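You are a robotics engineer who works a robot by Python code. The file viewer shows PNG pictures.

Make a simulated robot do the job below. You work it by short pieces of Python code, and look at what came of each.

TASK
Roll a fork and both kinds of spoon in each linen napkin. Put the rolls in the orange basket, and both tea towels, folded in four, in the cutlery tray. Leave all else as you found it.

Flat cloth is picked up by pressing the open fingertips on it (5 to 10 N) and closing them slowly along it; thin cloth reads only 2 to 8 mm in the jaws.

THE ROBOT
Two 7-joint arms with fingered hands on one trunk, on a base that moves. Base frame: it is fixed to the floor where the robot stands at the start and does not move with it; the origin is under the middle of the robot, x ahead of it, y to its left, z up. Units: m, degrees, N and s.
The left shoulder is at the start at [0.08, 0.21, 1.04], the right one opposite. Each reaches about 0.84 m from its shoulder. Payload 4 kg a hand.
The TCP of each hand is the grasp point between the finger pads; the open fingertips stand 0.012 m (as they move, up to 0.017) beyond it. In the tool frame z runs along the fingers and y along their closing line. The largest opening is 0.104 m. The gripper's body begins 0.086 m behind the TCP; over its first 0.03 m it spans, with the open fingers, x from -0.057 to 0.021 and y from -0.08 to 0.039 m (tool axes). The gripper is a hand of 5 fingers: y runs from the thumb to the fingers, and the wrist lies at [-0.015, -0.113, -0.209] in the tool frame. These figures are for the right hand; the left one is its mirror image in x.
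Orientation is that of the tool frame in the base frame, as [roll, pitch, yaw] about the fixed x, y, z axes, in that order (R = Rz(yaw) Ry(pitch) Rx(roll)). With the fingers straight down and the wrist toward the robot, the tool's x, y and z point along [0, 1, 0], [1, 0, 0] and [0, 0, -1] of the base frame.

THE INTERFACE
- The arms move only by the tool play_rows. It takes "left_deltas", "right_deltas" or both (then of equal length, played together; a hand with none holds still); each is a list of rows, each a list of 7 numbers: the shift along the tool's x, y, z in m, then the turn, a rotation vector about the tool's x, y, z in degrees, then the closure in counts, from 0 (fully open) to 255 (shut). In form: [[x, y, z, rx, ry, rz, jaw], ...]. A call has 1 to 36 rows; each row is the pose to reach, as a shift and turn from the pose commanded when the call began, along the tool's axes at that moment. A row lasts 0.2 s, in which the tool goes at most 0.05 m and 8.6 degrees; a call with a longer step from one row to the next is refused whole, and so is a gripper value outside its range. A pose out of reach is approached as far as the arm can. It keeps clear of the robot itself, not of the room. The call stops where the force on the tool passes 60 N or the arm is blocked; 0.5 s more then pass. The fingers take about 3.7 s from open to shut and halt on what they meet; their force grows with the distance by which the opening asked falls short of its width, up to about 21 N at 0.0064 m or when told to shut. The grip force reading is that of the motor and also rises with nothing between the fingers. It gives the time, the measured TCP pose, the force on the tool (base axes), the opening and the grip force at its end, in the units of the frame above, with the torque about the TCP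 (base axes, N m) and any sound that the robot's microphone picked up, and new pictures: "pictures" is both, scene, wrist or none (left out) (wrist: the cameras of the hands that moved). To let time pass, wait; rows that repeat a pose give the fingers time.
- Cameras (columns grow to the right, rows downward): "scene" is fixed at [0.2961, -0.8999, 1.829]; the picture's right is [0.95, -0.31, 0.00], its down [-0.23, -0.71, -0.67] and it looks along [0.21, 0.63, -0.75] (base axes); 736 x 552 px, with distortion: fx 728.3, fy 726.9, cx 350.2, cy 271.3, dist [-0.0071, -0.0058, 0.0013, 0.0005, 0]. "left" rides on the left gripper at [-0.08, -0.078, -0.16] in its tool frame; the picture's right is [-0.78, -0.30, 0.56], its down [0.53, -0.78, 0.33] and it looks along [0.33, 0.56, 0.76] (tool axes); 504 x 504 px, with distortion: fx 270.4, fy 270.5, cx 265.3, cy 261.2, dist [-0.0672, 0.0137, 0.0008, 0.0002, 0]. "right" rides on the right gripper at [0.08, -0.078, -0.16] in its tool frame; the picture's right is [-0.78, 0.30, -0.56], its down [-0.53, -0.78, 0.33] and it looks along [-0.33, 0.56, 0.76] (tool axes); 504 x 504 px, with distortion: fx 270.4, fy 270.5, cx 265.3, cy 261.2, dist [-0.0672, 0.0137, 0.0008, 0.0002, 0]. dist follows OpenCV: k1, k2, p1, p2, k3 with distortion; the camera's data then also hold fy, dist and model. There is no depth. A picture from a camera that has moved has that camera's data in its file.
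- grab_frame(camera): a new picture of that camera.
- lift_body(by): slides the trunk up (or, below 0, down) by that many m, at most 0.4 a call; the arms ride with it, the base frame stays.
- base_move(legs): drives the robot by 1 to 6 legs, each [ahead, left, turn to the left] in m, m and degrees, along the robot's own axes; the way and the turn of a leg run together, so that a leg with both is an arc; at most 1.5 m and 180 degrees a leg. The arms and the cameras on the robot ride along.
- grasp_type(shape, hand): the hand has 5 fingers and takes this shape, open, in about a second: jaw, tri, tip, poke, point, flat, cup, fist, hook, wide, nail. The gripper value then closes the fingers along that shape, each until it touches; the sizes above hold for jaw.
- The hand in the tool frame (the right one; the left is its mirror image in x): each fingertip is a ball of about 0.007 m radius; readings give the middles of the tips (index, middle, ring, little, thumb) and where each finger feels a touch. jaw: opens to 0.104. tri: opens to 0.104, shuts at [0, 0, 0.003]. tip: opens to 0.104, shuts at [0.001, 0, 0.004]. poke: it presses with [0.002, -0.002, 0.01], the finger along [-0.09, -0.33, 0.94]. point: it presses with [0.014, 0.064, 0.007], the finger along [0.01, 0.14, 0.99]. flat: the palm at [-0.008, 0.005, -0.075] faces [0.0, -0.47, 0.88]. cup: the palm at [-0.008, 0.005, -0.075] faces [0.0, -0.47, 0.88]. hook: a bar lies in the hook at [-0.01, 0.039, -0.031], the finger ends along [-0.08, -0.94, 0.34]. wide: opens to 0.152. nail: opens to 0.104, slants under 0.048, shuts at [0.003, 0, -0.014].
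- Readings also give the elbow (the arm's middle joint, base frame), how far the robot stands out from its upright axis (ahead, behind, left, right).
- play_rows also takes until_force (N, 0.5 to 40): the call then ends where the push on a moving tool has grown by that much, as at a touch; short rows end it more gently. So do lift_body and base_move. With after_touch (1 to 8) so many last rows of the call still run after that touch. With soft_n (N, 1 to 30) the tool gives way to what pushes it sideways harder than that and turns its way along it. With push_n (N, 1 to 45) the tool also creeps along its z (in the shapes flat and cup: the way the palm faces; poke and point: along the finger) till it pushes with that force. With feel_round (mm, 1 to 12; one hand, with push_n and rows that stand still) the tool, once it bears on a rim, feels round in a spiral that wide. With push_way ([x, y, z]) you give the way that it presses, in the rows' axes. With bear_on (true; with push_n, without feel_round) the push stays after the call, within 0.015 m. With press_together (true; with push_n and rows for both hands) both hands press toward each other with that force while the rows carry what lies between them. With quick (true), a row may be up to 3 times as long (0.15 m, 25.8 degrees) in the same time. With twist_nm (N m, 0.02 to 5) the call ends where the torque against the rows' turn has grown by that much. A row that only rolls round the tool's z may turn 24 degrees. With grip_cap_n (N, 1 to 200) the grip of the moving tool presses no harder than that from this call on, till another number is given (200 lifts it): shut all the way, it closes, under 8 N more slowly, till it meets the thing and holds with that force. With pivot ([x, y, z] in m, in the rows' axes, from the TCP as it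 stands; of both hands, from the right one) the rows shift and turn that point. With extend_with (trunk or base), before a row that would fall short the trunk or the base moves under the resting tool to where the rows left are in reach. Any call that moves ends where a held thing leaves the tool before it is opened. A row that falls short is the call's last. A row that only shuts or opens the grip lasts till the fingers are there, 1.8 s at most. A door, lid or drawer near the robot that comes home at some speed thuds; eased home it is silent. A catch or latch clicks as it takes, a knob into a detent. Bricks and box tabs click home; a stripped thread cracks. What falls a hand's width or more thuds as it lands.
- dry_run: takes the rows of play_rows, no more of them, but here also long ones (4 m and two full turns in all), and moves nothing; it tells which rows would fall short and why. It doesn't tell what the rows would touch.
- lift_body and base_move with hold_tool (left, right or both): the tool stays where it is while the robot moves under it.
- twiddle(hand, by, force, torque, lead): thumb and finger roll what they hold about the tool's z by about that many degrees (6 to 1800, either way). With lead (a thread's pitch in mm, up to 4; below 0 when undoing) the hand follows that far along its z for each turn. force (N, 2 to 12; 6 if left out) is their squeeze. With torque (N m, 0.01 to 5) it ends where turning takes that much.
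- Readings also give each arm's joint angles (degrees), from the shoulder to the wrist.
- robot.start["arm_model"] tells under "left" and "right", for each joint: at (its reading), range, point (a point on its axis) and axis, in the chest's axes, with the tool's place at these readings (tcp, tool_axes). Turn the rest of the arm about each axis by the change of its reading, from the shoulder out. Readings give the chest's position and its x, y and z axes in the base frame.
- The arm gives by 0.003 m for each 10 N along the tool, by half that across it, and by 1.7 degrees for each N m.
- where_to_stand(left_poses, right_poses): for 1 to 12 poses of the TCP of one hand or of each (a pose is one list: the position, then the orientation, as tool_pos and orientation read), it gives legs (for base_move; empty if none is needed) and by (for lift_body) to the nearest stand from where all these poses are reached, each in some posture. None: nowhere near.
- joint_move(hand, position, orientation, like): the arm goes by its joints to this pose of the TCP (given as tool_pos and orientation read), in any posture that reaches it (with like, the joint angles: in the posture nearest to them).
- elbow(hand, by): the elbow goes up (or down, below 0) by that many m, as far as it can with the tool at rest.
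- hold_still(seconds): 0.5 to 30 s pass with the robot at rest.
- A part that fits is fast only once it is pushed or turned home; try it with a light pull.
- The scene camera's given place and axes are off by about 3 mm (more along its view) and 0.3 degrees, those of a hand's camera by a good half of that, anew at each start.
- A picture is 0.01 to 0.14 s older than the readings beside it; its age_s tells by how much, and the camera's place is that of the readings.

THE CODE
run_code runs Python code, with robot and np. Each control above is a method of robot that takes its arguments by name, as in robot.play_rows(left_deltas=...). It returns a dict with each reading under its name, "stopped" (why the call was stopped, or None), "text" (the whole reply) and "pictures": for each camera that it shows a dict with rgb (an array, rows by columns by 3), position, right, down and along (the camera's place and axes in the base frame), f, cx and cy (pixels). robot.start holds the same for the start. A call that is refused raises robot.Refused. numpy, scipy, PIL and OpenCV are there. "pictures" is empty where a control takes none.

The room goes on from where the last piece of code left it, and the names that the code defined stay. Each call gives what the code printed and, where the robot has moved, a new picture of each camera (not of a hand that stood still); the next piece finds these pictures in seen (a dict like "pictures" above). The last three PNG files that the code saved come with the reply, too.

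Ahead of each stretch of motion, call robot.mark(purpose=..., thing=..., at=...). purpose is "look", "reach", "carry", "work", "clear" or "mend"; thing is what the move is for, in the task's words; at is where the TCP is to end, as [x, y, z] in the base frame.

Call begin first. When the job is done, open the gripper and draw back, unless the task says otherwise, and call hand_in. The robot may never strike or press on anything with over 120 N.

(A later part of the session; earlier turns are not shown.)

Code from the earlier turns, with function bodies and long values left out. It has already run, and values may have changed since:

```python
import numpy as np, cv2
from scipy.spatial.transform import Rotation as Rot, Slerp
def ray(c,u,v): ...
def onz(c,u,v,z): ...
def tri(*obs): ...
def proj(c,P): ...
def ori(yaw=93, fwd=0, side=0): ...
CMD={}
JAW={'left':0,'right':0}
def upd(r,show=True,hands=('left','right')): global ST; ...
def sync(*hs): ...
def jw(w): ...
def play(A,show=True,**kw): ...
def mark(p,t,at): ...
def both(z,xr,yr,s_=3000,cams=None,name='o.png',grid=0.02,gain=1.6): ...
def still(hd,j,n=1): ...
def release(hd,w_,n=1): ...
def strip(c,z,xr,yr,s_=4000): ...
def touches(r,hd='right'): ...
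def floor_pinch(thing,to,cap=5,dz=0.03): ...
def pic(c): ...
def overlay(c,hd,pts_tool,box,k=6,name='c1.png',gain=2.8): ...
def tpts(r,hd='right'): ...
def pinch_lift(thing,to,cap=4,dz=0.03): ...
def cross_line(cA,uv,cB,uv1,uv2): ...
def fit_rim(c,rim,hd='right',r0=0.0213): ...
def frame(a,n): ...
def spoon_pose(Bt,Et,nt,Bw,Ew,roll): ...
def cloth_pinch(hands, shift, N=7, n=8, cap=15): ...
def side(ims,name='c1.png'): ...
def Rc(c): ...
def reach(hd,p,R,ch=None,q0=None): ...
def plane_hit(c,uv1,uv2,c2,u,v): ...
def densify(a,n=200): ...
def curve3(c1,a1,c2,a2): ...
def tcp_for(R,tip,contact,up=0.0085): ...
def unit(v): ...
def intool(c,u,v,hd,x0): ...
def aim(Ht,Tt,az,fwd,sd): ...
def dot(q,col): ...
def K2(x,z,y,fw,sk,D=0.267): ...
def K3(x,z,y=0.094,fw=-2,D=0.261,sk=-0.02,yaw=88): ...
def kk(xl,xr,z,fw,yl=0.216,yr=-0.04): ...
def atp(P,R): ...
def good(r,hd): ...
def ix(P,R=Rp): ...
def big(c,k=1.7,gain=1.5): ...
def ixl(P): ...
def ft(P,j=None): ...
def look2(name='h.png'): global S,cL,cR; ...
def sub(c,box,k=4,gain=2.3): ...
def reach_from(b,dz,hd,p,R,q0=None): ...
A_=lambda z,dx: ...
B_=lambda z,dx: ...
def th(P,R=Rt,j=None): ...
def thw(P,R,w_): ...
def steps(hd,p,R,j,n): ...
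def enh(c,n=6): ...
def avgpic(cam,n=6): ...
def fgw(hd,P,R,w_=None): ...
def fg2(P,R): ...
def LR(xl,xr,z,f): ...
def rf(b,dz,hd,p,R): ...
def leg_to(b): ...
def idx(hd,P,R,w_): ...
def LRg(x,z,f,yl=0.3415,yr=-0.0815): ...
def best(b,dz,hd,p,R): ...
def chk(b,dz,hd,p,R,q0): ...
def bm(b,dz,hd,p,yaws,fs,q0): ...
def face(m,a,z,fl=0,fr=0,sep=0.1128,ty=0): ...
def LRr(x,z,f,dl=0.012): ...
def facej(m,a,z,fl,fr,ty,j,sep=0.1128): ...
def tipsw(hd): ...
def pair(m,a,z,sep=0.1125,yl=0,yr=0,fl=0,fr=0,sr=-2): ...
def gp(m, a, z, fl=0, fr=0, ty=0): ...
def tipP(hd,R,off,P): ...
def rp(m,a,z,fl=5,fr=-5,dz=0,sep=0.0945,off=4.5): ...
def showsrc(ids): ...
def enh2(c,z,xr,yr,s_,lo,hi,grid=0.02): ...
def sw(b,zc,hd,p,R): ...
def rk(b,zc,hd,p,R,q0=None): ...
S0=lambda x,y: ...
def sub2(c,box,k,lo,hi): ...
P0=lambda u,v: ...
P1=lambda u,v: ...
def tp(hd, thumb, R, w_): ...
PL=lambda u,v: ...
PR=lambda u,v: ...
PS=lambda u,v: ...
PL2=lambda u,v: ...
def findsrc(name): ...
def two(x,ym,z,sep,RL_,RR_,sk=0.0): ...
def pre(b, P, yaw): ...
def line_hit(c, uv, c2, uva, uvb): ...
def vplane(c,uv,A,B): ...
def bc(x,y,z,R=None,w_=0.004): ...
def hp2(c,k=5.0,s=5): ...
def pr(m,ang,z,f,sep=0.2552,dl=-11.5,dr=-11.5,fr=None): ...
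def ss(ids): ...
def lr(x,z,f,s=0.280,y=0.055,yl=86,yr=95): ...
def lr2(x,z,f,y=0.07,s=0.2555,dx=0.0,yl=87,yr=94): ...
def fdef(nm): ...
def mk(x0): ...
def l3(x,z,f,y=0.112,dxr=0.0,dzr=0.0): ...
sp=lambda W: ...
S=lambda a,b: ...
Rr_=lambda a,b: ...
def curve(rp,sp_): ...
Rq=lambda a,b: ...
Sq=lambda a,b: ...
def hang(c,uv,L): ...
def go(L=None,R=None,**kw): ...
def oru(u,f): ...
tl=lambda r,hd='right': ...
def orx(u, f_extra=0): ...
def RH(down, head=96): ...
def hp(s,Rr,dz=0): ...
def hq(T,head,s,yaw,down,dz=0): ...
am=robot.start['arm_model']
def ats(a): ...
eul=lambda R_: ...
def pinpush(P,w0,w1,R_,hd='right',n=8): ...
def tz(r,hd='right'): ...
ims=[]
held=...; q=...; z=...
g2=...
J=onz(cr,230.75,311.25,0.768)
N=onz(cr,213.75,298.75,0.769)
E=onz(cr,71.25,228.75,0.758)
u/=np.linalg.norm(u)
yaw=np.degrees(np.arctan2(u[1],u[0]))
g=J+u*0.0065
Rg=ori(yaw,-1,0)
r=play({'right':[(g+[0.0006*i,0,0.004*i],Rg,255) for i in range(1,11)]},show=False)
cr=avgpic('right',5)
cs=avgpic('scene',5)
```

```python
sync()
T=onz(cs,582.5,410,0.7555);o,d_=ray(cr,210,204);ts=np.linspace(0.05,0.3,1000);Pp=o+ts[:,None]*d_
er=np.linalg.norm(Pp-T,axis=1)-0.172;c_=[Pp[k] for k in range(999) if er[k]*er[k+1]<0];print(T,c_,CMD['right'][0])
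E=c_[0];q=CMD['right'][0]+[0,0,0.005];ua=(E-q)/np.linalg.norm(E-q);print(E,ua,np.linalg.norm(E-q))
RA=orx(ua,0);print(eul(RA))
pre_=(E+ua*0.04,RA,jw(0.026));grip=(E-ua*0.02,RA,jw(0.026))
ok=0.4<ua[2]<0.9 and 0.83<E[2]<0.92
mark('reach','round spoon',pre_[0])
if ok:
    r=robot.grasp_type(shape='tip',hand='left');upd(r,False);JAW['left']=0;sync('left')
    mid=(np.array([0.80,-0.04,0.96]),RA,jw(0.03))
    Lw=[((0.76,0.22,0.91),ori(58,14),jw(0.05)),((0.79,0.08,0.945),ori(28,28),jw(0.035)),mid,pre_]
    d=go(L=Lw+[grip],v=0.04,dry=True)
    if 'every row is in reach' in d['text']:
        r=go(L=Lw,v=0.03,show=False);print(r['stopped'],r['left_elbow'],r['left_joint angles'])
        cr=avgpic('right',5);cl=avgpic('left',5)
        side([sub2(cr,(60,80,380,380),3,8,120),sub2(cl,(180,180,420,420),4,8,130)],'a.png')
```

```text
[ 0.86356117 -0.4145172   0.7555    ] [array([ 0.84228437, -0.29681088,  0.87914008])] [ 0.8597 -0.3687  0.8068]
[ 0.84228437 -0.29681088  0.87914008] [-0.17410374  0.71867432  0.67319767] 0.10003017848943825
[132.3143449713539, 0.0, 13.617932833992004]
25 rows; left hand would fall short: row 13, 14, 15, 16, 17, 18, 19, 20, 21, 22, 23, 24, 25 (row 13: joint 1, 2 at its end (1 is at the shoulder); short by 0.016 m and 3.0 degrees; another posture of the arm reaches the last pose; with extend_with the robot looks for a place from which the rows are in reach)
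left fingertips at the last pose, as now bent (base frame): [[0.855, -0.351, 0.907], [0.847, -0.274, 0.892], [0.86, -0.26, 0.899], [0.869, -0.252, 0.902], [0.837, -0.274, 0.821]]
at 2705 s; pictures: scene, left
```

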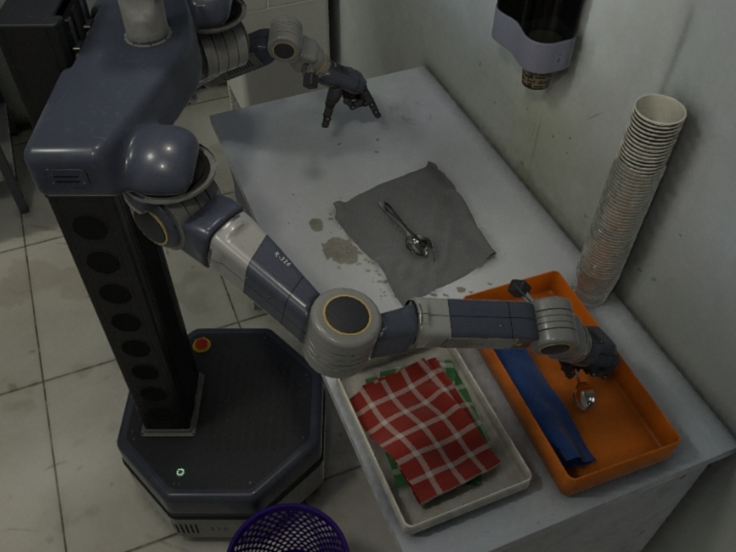

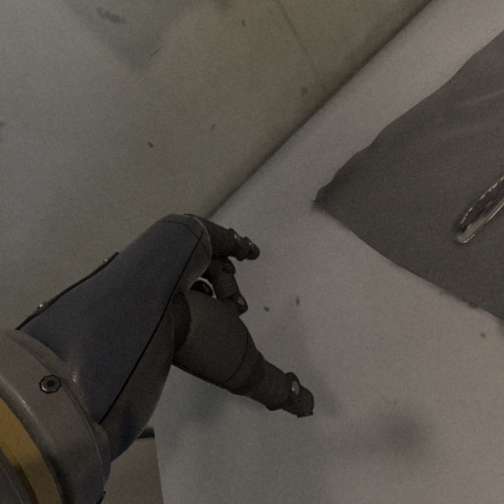

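```python
from scipy.optimize import least_squares
ck=[k for k in r if 'chest' in k];print({k:r[k] for k in ck})
def chest(r):
    v=[r[k] for k in r if 'chest' in k];flat=np.concatenate([np.array(x,float).ravel() for x in v]) if not isinstance(v[0],dict) else np.concatenate([np.array(x,float).ravel() for x in v[0].values()])
    return flat[:3],flat[3:12].reshape(3,3).T
cp,cR=chest(r)
def fk(hd,q):
    m=am[hd];P=np.array(m['point'],float);A=np.array(m['axis'],float);dq=np.radians(np.array(q)-m['at'])
    Rt=np.eye(3);t=np.zeros(3);el=None
    for i in range(7):
        if i==3:el=Rt@P[3]+t
        Ri=Rot.from_rotvec(A[i]/np.linalg.norm(A[i])*dq[i]).as_matrix();t=Rt@(P[i]-Ri@P[i])+t;Rt=Rt@Ri
    return cp+cR@(Rt@np.array(m['tcp'])+t),cR@Rt@np.array(m['tool_axes']).T,cp+cR@el
RG=np.array(am['left']['range'])
def ik(hd,p,R,q0,wq=0.0003):
    def f(q):
        a,B,el=fk(hd,q);return np.r_[(a-p)*10,Rot.from_matrix(R.as_matrix().T@B).as_rotvec()*2,(q-q0)*wq,0.05*((q-RG.mean(1))/(RG[:,1]-RG[:,0])*2)**5]
    s=least_squares(f,np.clip(q0,RG[:,0]+2,RG[:,1]-2),bounds=(RG[:,0]+1,RG[:,1]-1));a,B,el=fk(hd,s.x)
    return s.x,float(np.linalg.norm(a-p)),el
a,B,el=fk('left',r['left_joint angles']);print(a.round(3),r['left_tool_pos'],el.round(3),r['left_elbow'])
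I1=(np.array([0.70,0.22,0.92]),ori(22,40))
best=None
if np.linalg.norm(a-np.array(r['left_tool_pos']))<0.015:
  for q0 in ([10,50,-90,70,60,-40,0],[10,30,-60,70,0,-40,0],[0,20,-30,70,-40,-50,40],[20,60,-100,70,100,-40,-40],[0,30,-50,70,100,40,-60]):
    qg,e1,eg=ik('left',grip[0],RA,np.array(q0,float));qm,e2,em=ik('left',mid[0],RA,qg);qi,e3,ei=ik('left',*I1,qm)
    mg=min(np.min(np.minimum(q-RG[:,0],RG[:,1]-q)[[0,1,2,4,5,6]]) for q in (qg,qm,qi))
    print(qg.round(),qi.round(),round(e1,4),round(e3,4),eg.round(2),ei.round(2),round(mg))
    if max(e1,e2,e3)<0.003 and ei[2]>0.84 and eg[2]>0.86 and ei[1]>0.25 and (best is None or mg>best[0]):best=(mg,qi)
if best:
    r=robot.joint_move(hand='left',position=I1[0].tolist(),orientation=eul(I1[1]),like=best[1].round().tolist());upd(r,False);sync('left');print(r['stopped'],r['left_elbow'],r['left_joint angles'])
    Lw=[((0.76,0.08,0.95),ori(17,45),jw(0.05)),mid,pre_]
    d=go(L=Lw+[grip],v=0.04,dry=True)
    if 'every row is in reach' in d['text']:
        r=go(L=Lw,v=0.028,show=False,hold=2);print(r['stopped'],r['left_elbow'],r['left_joint angles'])
        cr=avgpic('right',5);cl=avgpic('left',5)
        side([sub2(cr,(60,80,380,380),3,8,120),sub2(cl,(180,180,420,420),4,8,130)],'a.png')
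```

```text
{'chest position': [0.2878, 0.1102, 1.1298], 'chest axes': [[0.95, -0.3124, -0.0021], [0.3124, 0.95, 0.0], [0.002, -0.0007, 1.0]]}
[0.699 0.331 0.87 ] [0.7, 0.3293, 0.8698] [0.346 0.492 0.925] [0.345, 0.491, 0.926]
[-10.  70. -99.  31.  41.  22.  42.] [  98.  103. -132.  117.   29.   41.   37.] 0.0001 0.0001 [0.69 0.17 1.03] [0.46 0.57 1.21] 9
[-27.  53.   3.  31.  87. -32. -93.] [  52.    5.    1.  117.   86. -108.  -60.] 0.0001 0.0001 [0.59 0.12 0.93] [0.43 0.29 0.83] 7
[-14.  58. -50.  31. -37.  22.  76.] [ 101.  100. -129.  117.   23.   40.   42.] 0.0 0.0002 [0.65 0.17 0.96] [0.45 0.58 1.19] 6
[-18.  55. -29.  31. 117. -25. -96.] [  68.    5.  -16.  117.   87. -107.  -60.] 0.0001 0.0001 [0.62 0.15 0.94] [0.43 0.3  0.83] 8
[-20.  54. -23.  31. 111. -27. -95.] [  66.    5.  -13.  117.   86. -107.  -60.] 0.0001 0.0001 [0.62 0.15 0.94] [0.43 0.3  0.83] 8
None [0.456, 0.574, 1.209] [99.6, 102.6, -131.5, 117.4, 26.9, 41.5, 38.3]
20 rows; every row is in reach
left fingertips at the last pose, as now bent (base frame): [[0.858, -0.351, 0.907], [0.848, -0.273, 0.894], [0.861, -0.26, 0.898], [0.871, -0.253, 0.901], [0.839, -0.273, 0.819]]
None [0.708, 0.243, 1.031] [5.5, 70.5, -93.0, 54.3, 36.3, 10.4, 37.8]
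at 2718 s; pictures: scene, left, a.png
```

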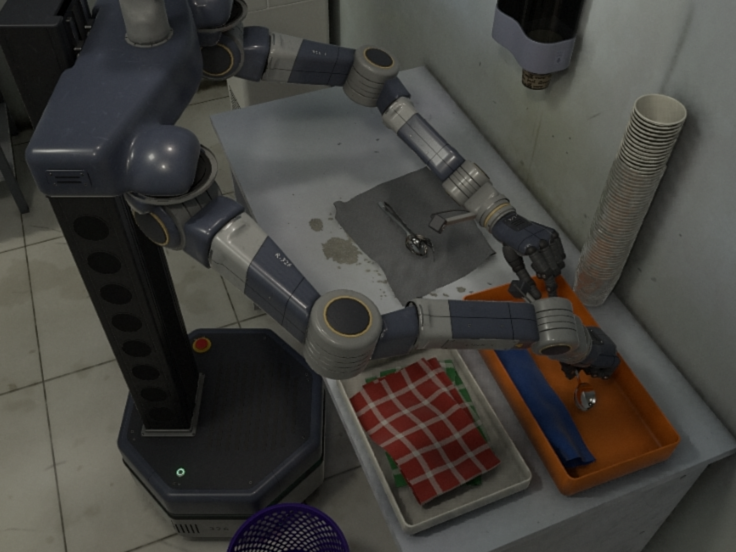

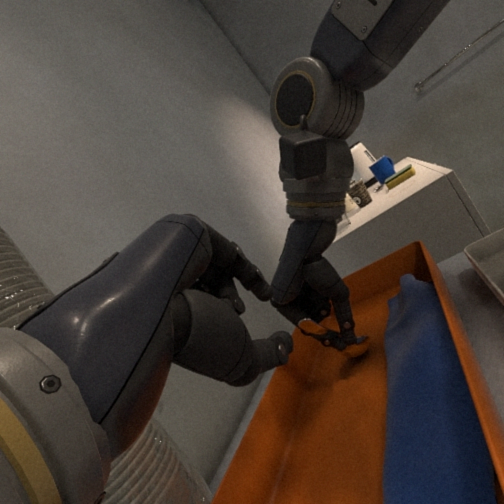

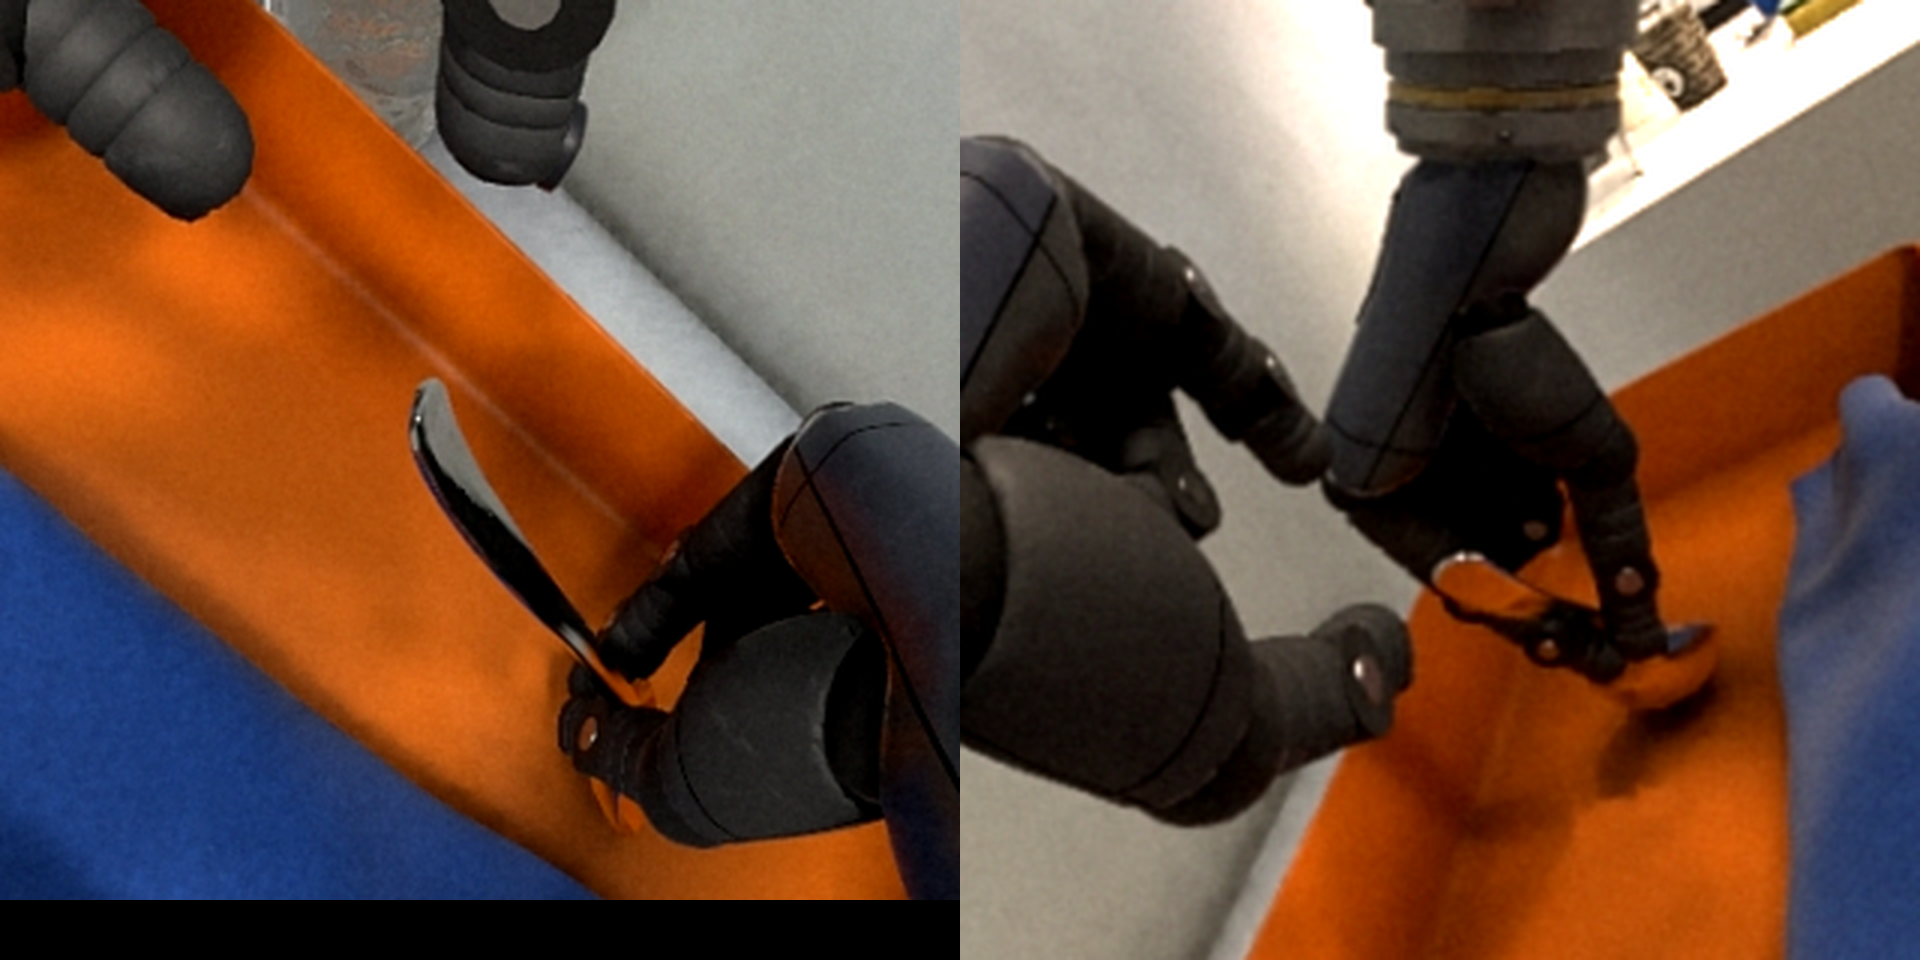

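```python
sync()
print(proj(cr,np.array(tipsw('left'))).round(1))
E,e=tri((cl,303,320.5),(cr,202,211));print(E,e)
M,e2=min((tri((cl,303+19*k,320.5+13.5*k),(cr,213,239)) for k in np.linspace(0.1,1.2,80)),key=lambda x:x[1][0]);print(M,e2)
q=CMD['right'][0]+[0,0,0.005];ua=(E-q)/np.linalg.norm(E-q);print(ua)
P=E-ua*0.021
if np.linalg.norm(M-P)<0.009: P=(P+M+ua*((P-M)@ua))/2
RA=orx(ua,4);g=P-RA.apply([0.0005,0,0.003]);print(P,eul(RA))
W=[(g+ua*0.045,RA,jw(0.026)),(g+ua*0.02,RA,jw(0.024)),(g,RA,jw(0.022))]
d=go(L=W,v=0.02,dry=True)
if e[0]<0.0035 and 0.4<ua[2]<0.85 and 'every row is in reach' in d['text']:
    mark('reach','round spoon',g)
    r=go(L=W,v=0.011,show=False,hold=1)
    c1=avgpic('right',2)
    r=play({'left':[(g,RA,j) for j in (218,234,250,255,255)]},grip_cap_n=14,show=False)
    print(r['stopped'],r['left_fingertips'],tl(r,'left'))
    cr=avgpic('right',3);cl=avgpic('left',3)
    side([sub2(c1,(110,130,330,350),3,8,130),sub2(cr,(110,130,330,350),3,8,130),sub2(cl,(220,240,400,400),3,8,130)],'a.png')
```

```text
[[ 228.2  108.7]
 [  46.4 -159.1]
 [ 117.2  119.8]]
[ 0.8403 -0.2964  0.8757] [0.0008, 0.0008]
[ 0.8444 -0.3084  0.8581] [0.0, 0.0]
[-0.19725519  0.73439625  0.64942478]
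[ 0.84441611 -0.31009229  0.86009772] [126.49824673329398, 0.0, 15.034520011989379]
6 rows; every row is in reach
left fingertips at the last pose, as now bent (base frame): [[0.847, -0.323, 0.876], [0.841, -0.267, 0.887], [0.855, -0.255, 0.889], [0.865, -0.246, 0.892], [0.84, -0.299, 0.844]]
None [[-0.0024, 0.0053, 0.0023], [0.0087, -0.0029, -0.0585], [0.0253, -0.0056, -0.0633], [0.0367, -0.0058, -0.069], [-0.0008, -0.0075, 0.0014]] ['left_touch: [[-0.0005, 0.0019, 0.0019], -, -, -, [-0.0013, -0.0007, 0.001]]']
at 2722 s; pictures: scene, left, a.png
```

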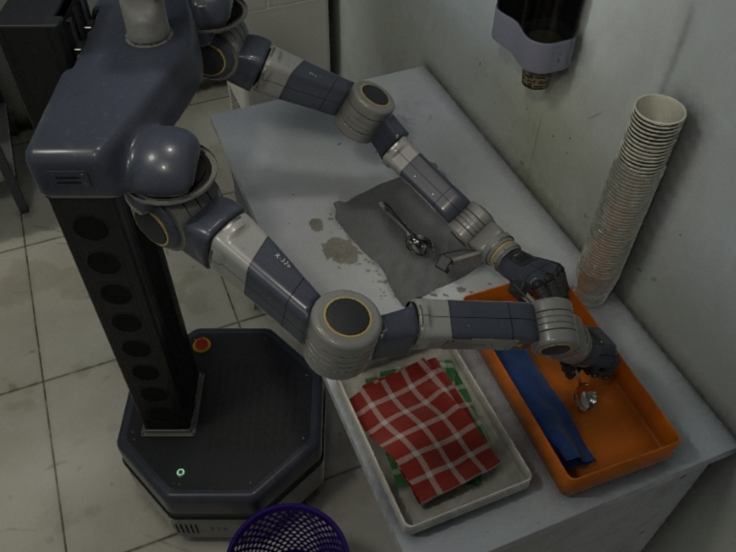

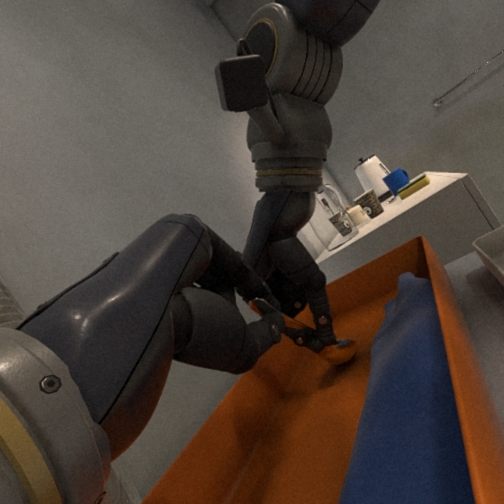

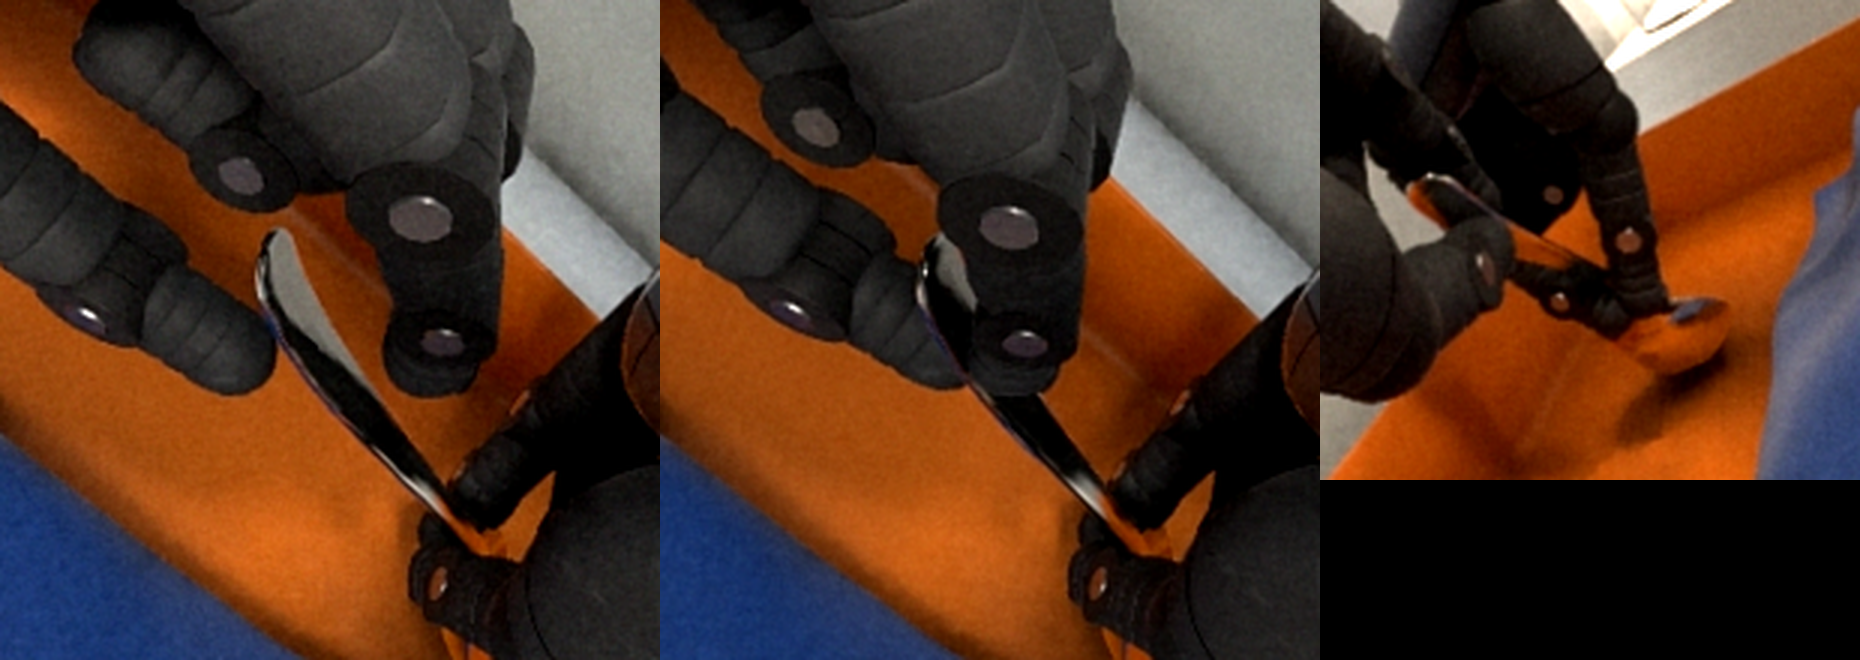

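```python
sync();pR,RR=CMD['right'];pL,RL=CMD['left']
R1=ori(10,54)
Lw=[(pL+[0,0.004,0.05],RL,255),(pL+[-0.005,0.02,0.11],RL,255),((0.79,-0.12,0.985),R1,255),((0.735,0.06,0.965),R1,255),((0.724,0.098,0.925),R1,255)]
d=go(L=Lw,v=0.03,dry=True)
if 'every row is in reach' in d['text']:
    mark('clear','round spoon',[0.85,-0.42,0.875])
    r=play({'right':[(pR,RR,jw(0.01)),(pR,RR,jw(0.022))]},show=False)
    r=go(R=[(pR+[0,-0.008,0.022],RR,jw(0.024)),((0.85,-0.42,0.875),RR,jw(0.024))],v=0.018,show=False);print(tl(r,'left'))
    mark('carry','round spoon',Lw[-1][0])
    r=go(L=Lw,v=0.02,w=4,show=False,grip_cap_n=16);print(r['stopped'],tl(r,'left'),r['left_elbow'],r['left_joint angles'])
    if not r['stopped']:
        r=go(R=[((0.81,-0.30,0.875),ori(98,2),jw(0.03)),((0.765,-0.125,0.85),ori(97,4),jw(0.04))],v=0.03,show=False)
    c2=avgpic('right',5);c1=avgpic('left',5);cs=avgpic('scene',4)
    side([sub2(c2,(0,100,260,360),4,10,140),sub2(c1,(250,260,430,440),5,10,140)],'a.png')
```

```text
20 rows; every row is in reach
left fingertips at the last pose, as now bent (base frame): [[0.723, 0.093, 0.926], [0.724, 0.148, 0.954], [0.739, 0.157, 0.955], [0.75, 0.164, 0.958], [0.723, 0.101, 0.916]]
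['left_touch: [[-0.0043, 0.0009, 0.0029], -, -, -, [-0.0055, 0.001, 0.001]]']
stopped in row 6 (left hand): the held thing left the tool; the commanded pose is now the measured one [] [0.704, 0.228, 1.028] [2.4, 70.7, -84.3, 53.8, 36.8, 9.2, 33.9]
at 2728 s; pictures: scene, right, left, a.png
```

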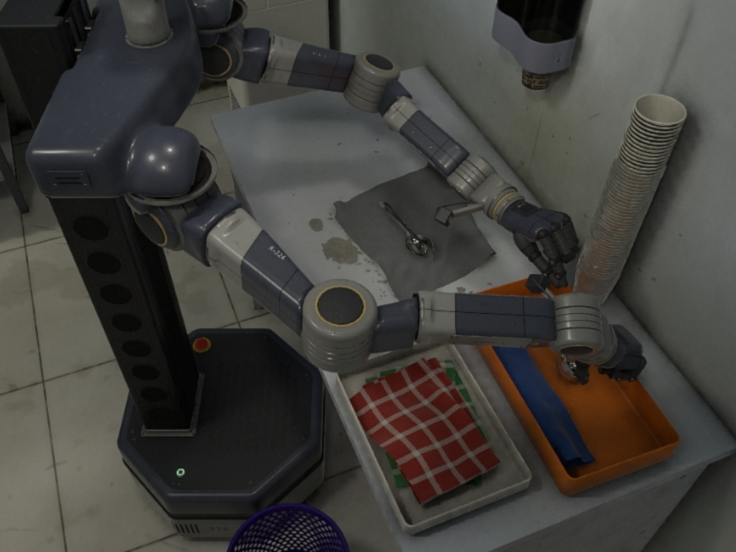

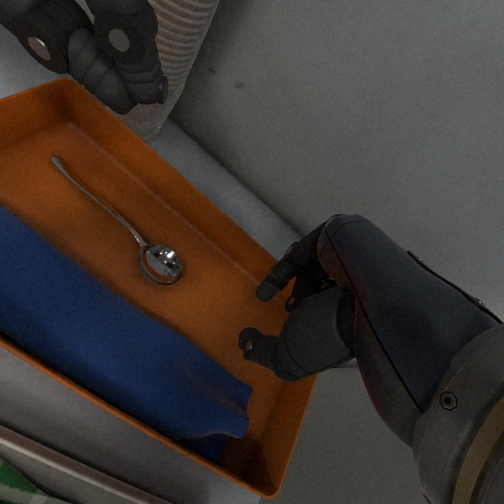

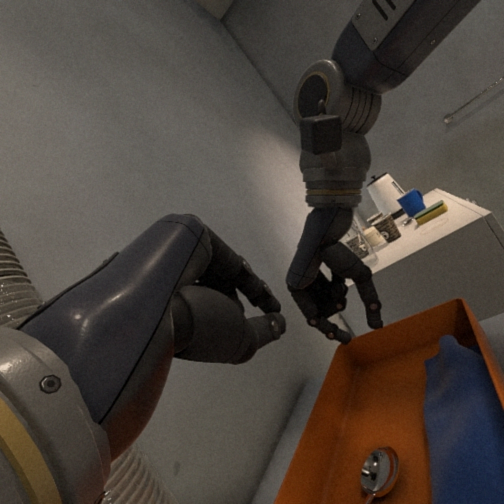

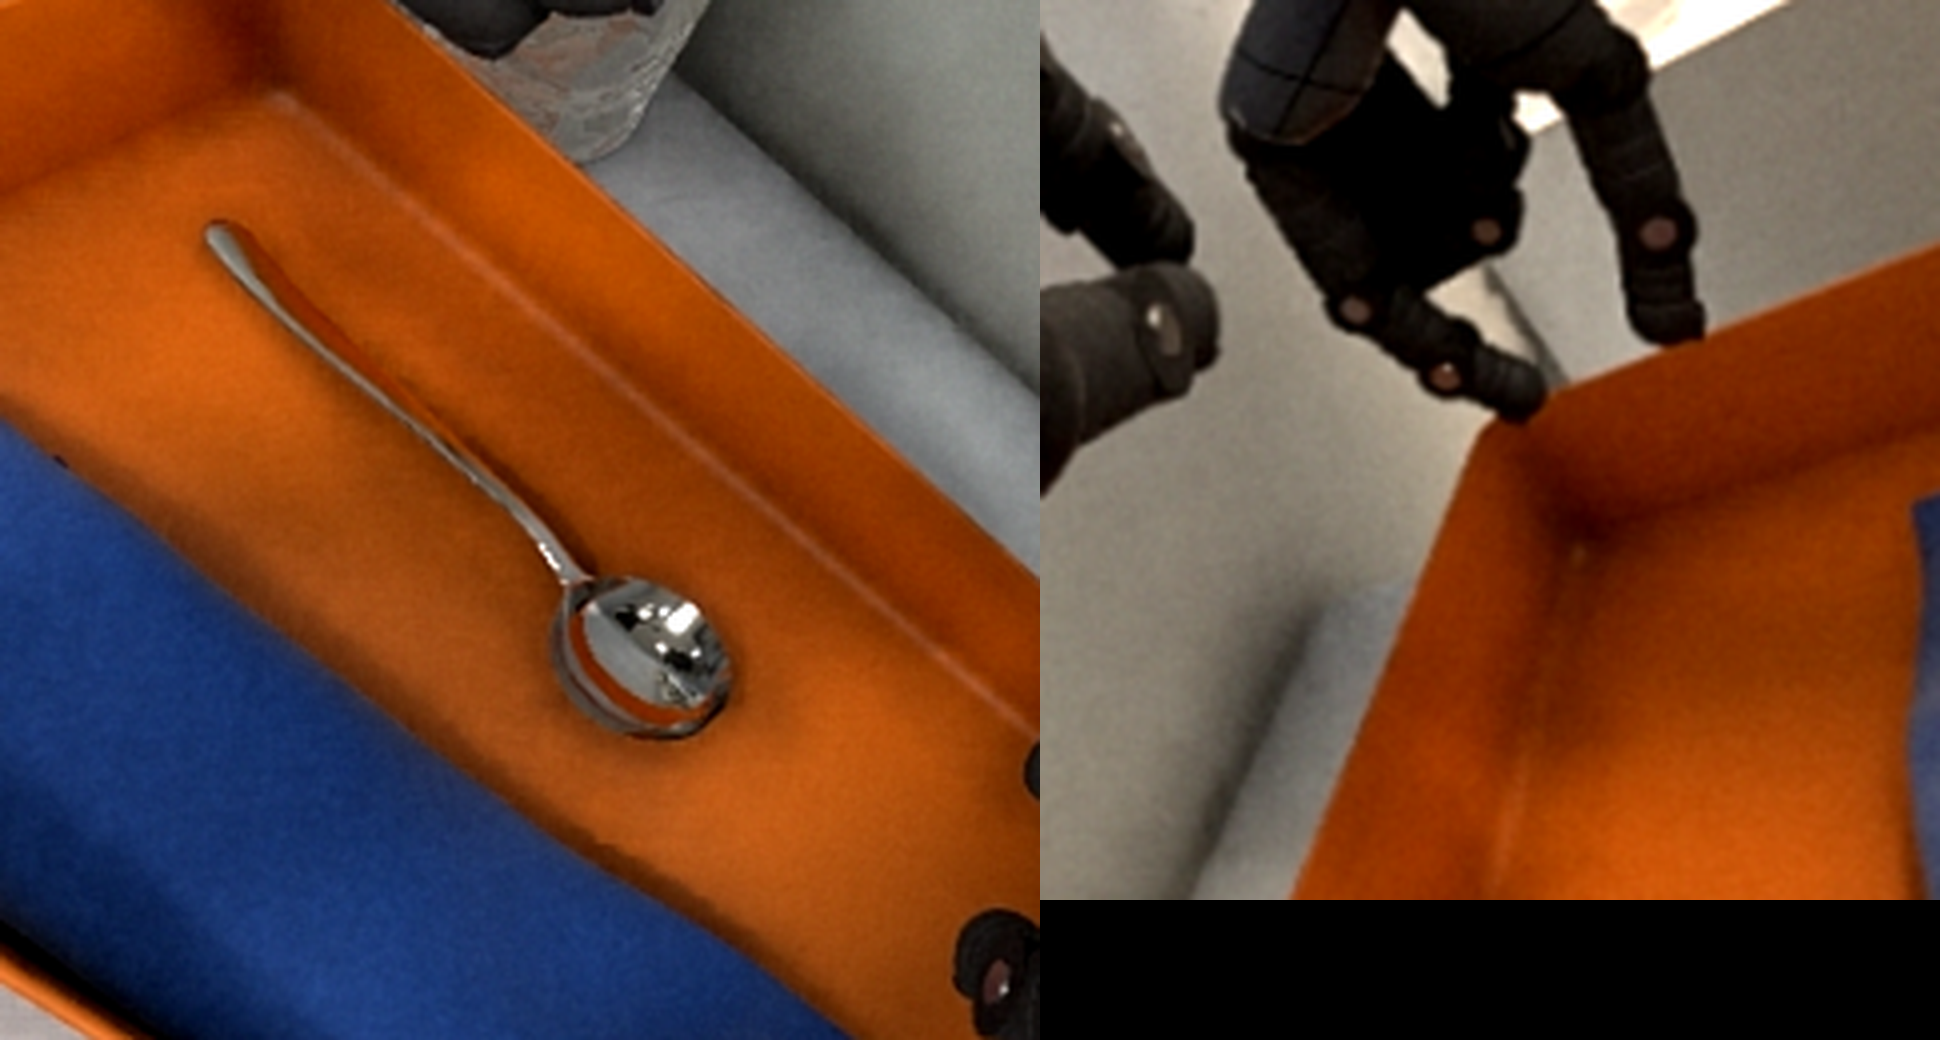

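```python
sync()
J=onz(c2,143.75,244.5,0.768);N=onz(c2,130,227.5,0.769);E=onz(c2,54.25,158,0.758);print(J,N,E)
u=(E-J)*[1,1,0];Lh=np.linalg.norm(u);u/=Lh;yaw=np.degrees(np.arctan2(u[1],u[0]));print(yaw,Lh)
g=J+u*0.009;g[2]=0.7668;Rg=ori(yaw,1,0)
pL,RL=CMD['left']
Lw=[(pL+[-0.005,0.05,0.03],RL,jw(0.03)),((0.815,-0.14,0.96),RL,jw(0.05))]
Rw=[(g+[-0.004,-0.04,0.075],Rg,jw(0.018)),(g+[0,-0.012,0.035],Rg,jw(0.018))]
d=go(L=Lw,R=Rw+[(g,Rg,jw(0.013))],v=0.03,dry=True)
if 0.11<Lh<0.135 and 'every row is in reach' in d['text']:
    mark('mend','round spoon',g)
    r=go(L=Lw,v=0.03,show=False)
    r=robot.grasp_type(shape='tri',hand='left');upd(r,False);JAW['left']=0;sync('left')
    r=go(R=Rw,L=[(*CMD['left'],jw(0.026))],v=0.014,show=False)
    cr=avgpic('right',5);cs=avgpic('scene',6)
    side([sub2(cr,(60,180,380,420),4,8,120),sub2(cs,(515,300,625,410),6,15,170)],'a.png')
    print(proj(cr,[J,E]).round(1))
```

```text
[ 0.88037264 -0.31683941  0.768     ] [ 0.88440474 -0.29573733  0.769     ] [ 0.89337511 -0.19459385  0.758     ]
83.92864604232764 0.12293511303905454
11 rows; every row is in reach
left fingertips at the last pose, as now bent (base frame): [[0.816, -0.147, 0.962], [0.812, -0.099, 0.984], [0.826, -0.086, 0.987], [0.835, -0.077, 0.989], [0.815, -0.139, 0.953]]
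right fingertips at the last pose, as now bent (base frame): [[0.899, -0.309, 0.763], [0.876, -0.316, 0.813], [0.871, -0.332, 0.821], [0.869, -0.343, 0.828], [0.862, -0.306, 0.763]]
[[233.8 318.9]
 [ 85.3 238.1]]
at 2735 s; pictures: scene, right, left, a.png
```

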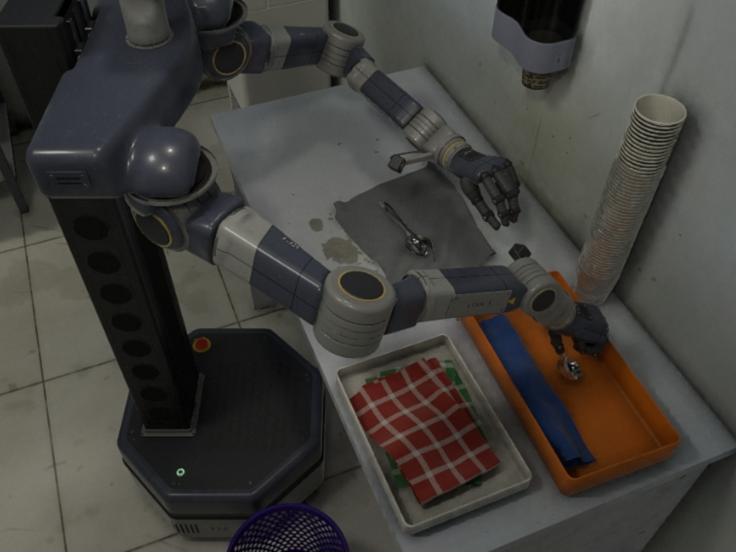

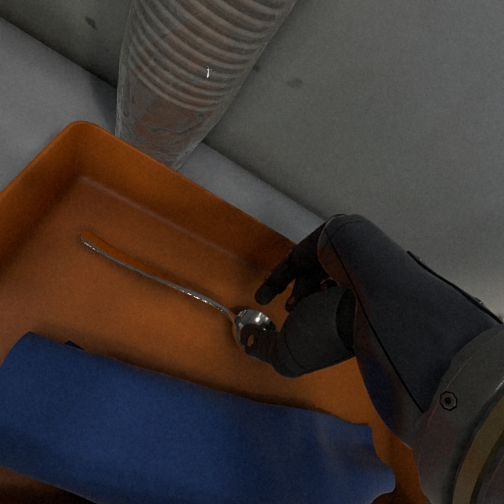

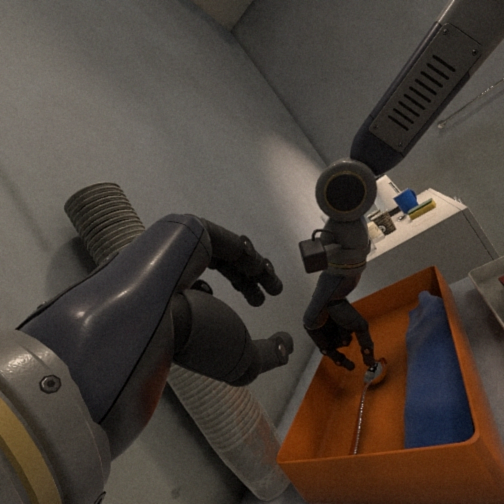

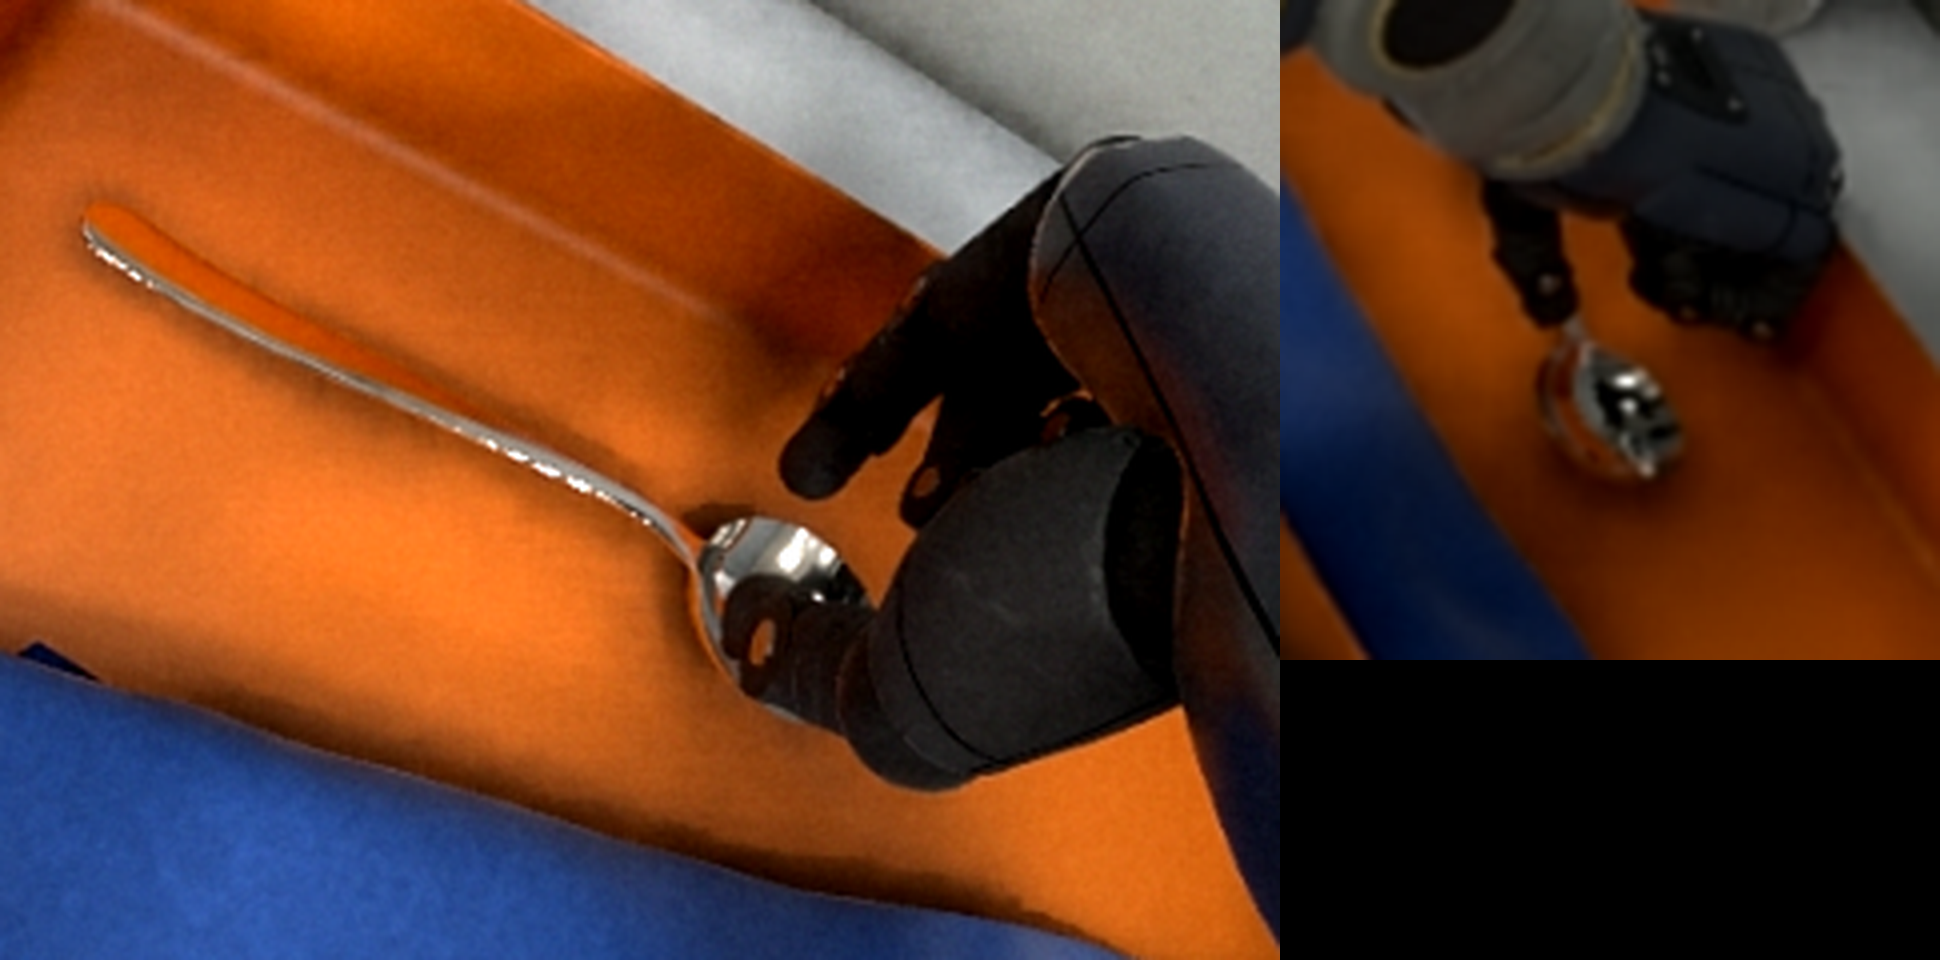

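```python
import inspect
for n in ['ori','oru','orx','go','play','still','release','sync','upd','mark','cloth_pinch','good','thw','fg2','bc','pinpush','pr','tl','tz','tri','onz','big','sub2','enh2','pic','avgpic','side','proj','jw']:
    try:
        print(fdef(n))
    except Exception as e:
        print(n,'ERR',e)
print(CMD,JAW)
```

```text
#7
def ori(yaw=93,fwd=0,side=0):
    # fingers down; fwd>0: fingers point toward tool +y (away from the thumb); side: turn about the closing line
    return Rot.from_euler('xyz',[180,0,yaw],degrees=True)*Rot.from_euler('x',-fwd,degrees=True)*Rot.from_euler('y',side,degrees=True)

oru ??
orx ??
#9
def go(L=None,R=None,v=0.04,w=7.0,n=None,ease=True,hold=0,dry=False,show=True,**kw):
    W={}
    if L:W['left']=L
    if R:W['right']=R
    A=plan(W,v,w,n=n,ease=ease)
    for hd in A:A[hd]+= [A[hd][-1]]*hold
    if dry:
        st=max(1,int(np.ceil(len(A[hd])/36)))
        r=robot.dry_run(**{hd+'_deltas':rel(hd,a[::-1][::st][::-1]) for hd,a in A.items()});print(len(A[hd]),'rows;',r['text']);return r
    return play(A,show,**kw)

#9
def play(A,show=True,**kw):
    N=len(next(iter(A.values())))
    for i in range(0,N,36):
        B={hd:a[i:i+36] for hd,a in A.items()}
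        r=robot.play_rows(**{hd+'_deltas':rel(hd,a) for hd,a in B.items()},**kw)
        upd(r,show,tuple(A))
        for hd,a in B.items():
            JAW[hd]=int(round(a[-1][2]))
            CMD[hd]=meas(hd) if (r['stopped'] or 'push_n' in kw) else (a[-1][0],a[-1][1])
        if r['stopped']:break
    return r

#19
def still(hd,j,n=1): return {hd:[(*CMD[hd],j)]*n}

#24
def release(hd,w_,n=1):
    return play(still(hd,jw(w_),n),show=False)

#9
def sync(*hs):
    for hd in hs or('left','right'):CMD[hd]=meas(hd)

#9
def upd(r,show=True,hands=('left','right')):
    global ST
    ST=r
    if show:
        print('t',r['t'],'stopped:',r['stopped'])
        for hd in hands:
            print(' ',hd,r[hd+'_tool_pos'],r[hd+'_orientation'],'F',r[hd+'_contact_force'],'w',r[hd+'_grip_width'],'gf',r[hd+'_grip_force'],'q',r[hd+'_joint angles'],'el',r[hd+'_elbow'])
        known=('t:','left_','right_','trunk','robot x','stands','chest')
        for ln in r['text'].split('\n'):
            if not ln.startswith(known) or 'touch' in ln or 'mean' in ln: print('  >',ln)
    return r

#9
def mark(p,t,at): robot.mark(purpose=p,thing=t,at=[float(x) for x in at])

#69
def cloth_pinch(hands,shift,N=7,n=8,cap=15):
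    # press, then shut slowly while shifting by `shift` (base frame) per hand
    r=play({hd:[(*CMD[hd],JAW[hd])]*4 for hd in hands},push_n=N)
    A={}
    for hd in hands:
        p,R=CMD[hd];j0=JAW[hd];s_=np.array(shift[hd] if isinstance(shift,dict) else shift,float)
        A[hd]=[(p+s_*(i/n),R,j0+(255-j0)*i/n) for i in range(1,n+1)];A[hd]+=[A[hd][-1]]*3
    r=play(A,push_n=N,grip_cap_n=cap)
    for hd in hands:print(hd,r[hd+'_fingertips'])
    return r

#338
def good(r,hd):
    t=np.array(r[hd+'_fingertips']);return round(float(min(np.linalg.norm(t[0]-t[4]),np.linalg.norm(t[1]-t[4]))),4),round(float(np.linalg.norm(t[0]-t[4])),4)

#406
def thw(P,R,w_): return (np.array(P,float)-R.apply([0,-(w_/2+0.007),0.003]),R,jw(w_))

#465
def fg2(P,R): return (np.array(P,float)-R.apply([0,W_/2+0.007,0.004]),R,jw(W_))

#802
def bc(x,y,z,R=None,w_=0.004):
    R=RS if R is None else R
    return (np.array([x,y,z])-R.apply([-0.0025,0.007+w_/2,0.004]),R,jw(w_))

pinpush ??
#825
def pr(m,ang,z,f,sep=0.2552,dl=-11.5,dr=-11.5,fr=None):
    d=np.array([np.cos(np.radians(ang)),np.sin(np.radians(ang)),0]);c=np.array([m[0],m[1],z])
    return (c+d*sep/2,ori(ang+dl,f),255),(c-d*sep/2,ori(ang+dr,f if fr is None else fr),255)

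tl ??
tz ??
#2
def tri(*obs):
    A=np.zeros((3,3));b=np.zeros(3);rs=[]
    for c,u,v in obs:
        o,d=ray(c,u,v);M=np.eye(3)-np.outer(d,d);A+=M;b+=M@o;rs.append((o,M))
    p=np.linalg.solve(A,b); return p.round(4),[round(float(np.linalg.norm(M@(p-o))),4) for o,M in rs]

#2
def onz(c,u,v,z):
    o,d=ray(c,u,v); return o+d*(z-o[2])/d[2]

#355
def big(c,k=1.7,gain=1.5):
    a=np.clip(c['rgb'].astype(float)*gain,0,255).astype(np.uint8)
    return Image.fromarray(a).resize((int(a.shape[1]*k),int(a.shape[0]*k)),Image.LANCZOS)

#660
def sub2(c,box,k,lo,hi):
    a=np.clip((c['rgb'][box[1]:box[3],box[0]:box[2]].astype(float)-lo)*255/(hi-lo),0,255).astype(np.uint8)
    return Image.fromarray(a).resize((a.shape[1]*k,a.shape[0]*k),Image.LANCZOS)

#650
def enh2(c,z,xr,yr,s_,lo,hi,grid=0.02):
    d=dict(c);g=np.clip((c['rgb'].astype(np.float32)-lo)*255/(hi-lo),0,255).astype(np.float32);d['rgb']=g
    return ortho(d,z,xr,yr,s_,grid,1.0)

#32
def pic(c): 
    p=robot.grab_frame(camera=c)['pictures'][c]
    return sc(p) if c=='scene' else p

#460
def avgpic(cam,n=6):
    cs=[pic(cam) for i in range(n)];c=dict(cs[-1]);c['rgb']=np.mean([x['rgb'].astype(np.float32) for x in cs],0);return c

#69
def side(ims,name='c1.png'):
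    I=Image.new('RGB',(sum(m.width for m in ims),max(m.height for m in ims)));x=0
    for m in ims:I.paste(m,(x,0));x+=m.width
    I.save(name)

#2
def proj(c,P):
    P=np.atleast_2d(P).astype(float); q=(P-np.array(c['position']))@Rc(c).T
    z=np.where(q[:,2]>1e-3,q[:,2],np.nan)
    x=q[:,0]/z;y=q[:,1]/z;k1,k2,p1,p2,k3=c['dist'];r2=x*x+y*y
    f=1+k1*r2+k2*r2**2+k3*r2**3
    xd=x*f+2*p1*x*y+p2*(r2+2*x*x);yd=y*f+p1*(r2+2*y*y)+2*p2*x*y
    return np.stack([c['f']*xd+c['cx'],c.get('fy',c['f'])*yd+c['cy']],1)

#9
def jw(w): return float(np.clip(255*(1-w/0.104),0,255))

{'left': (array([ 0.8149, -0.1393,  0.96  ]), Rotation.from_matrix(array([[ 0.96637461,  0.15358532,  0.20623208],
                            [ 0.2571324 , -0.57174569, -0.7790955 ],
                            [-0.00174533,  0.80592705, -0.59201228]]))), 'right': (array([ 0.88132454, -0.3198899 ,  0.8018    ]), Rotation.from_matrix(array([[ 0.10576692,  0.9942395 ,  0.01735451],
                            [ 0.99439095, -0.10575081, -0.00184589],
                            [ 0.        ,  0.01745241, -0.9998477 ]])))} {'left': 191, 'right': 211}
at 2735 s; pictures: none, as the robot has not moved
```

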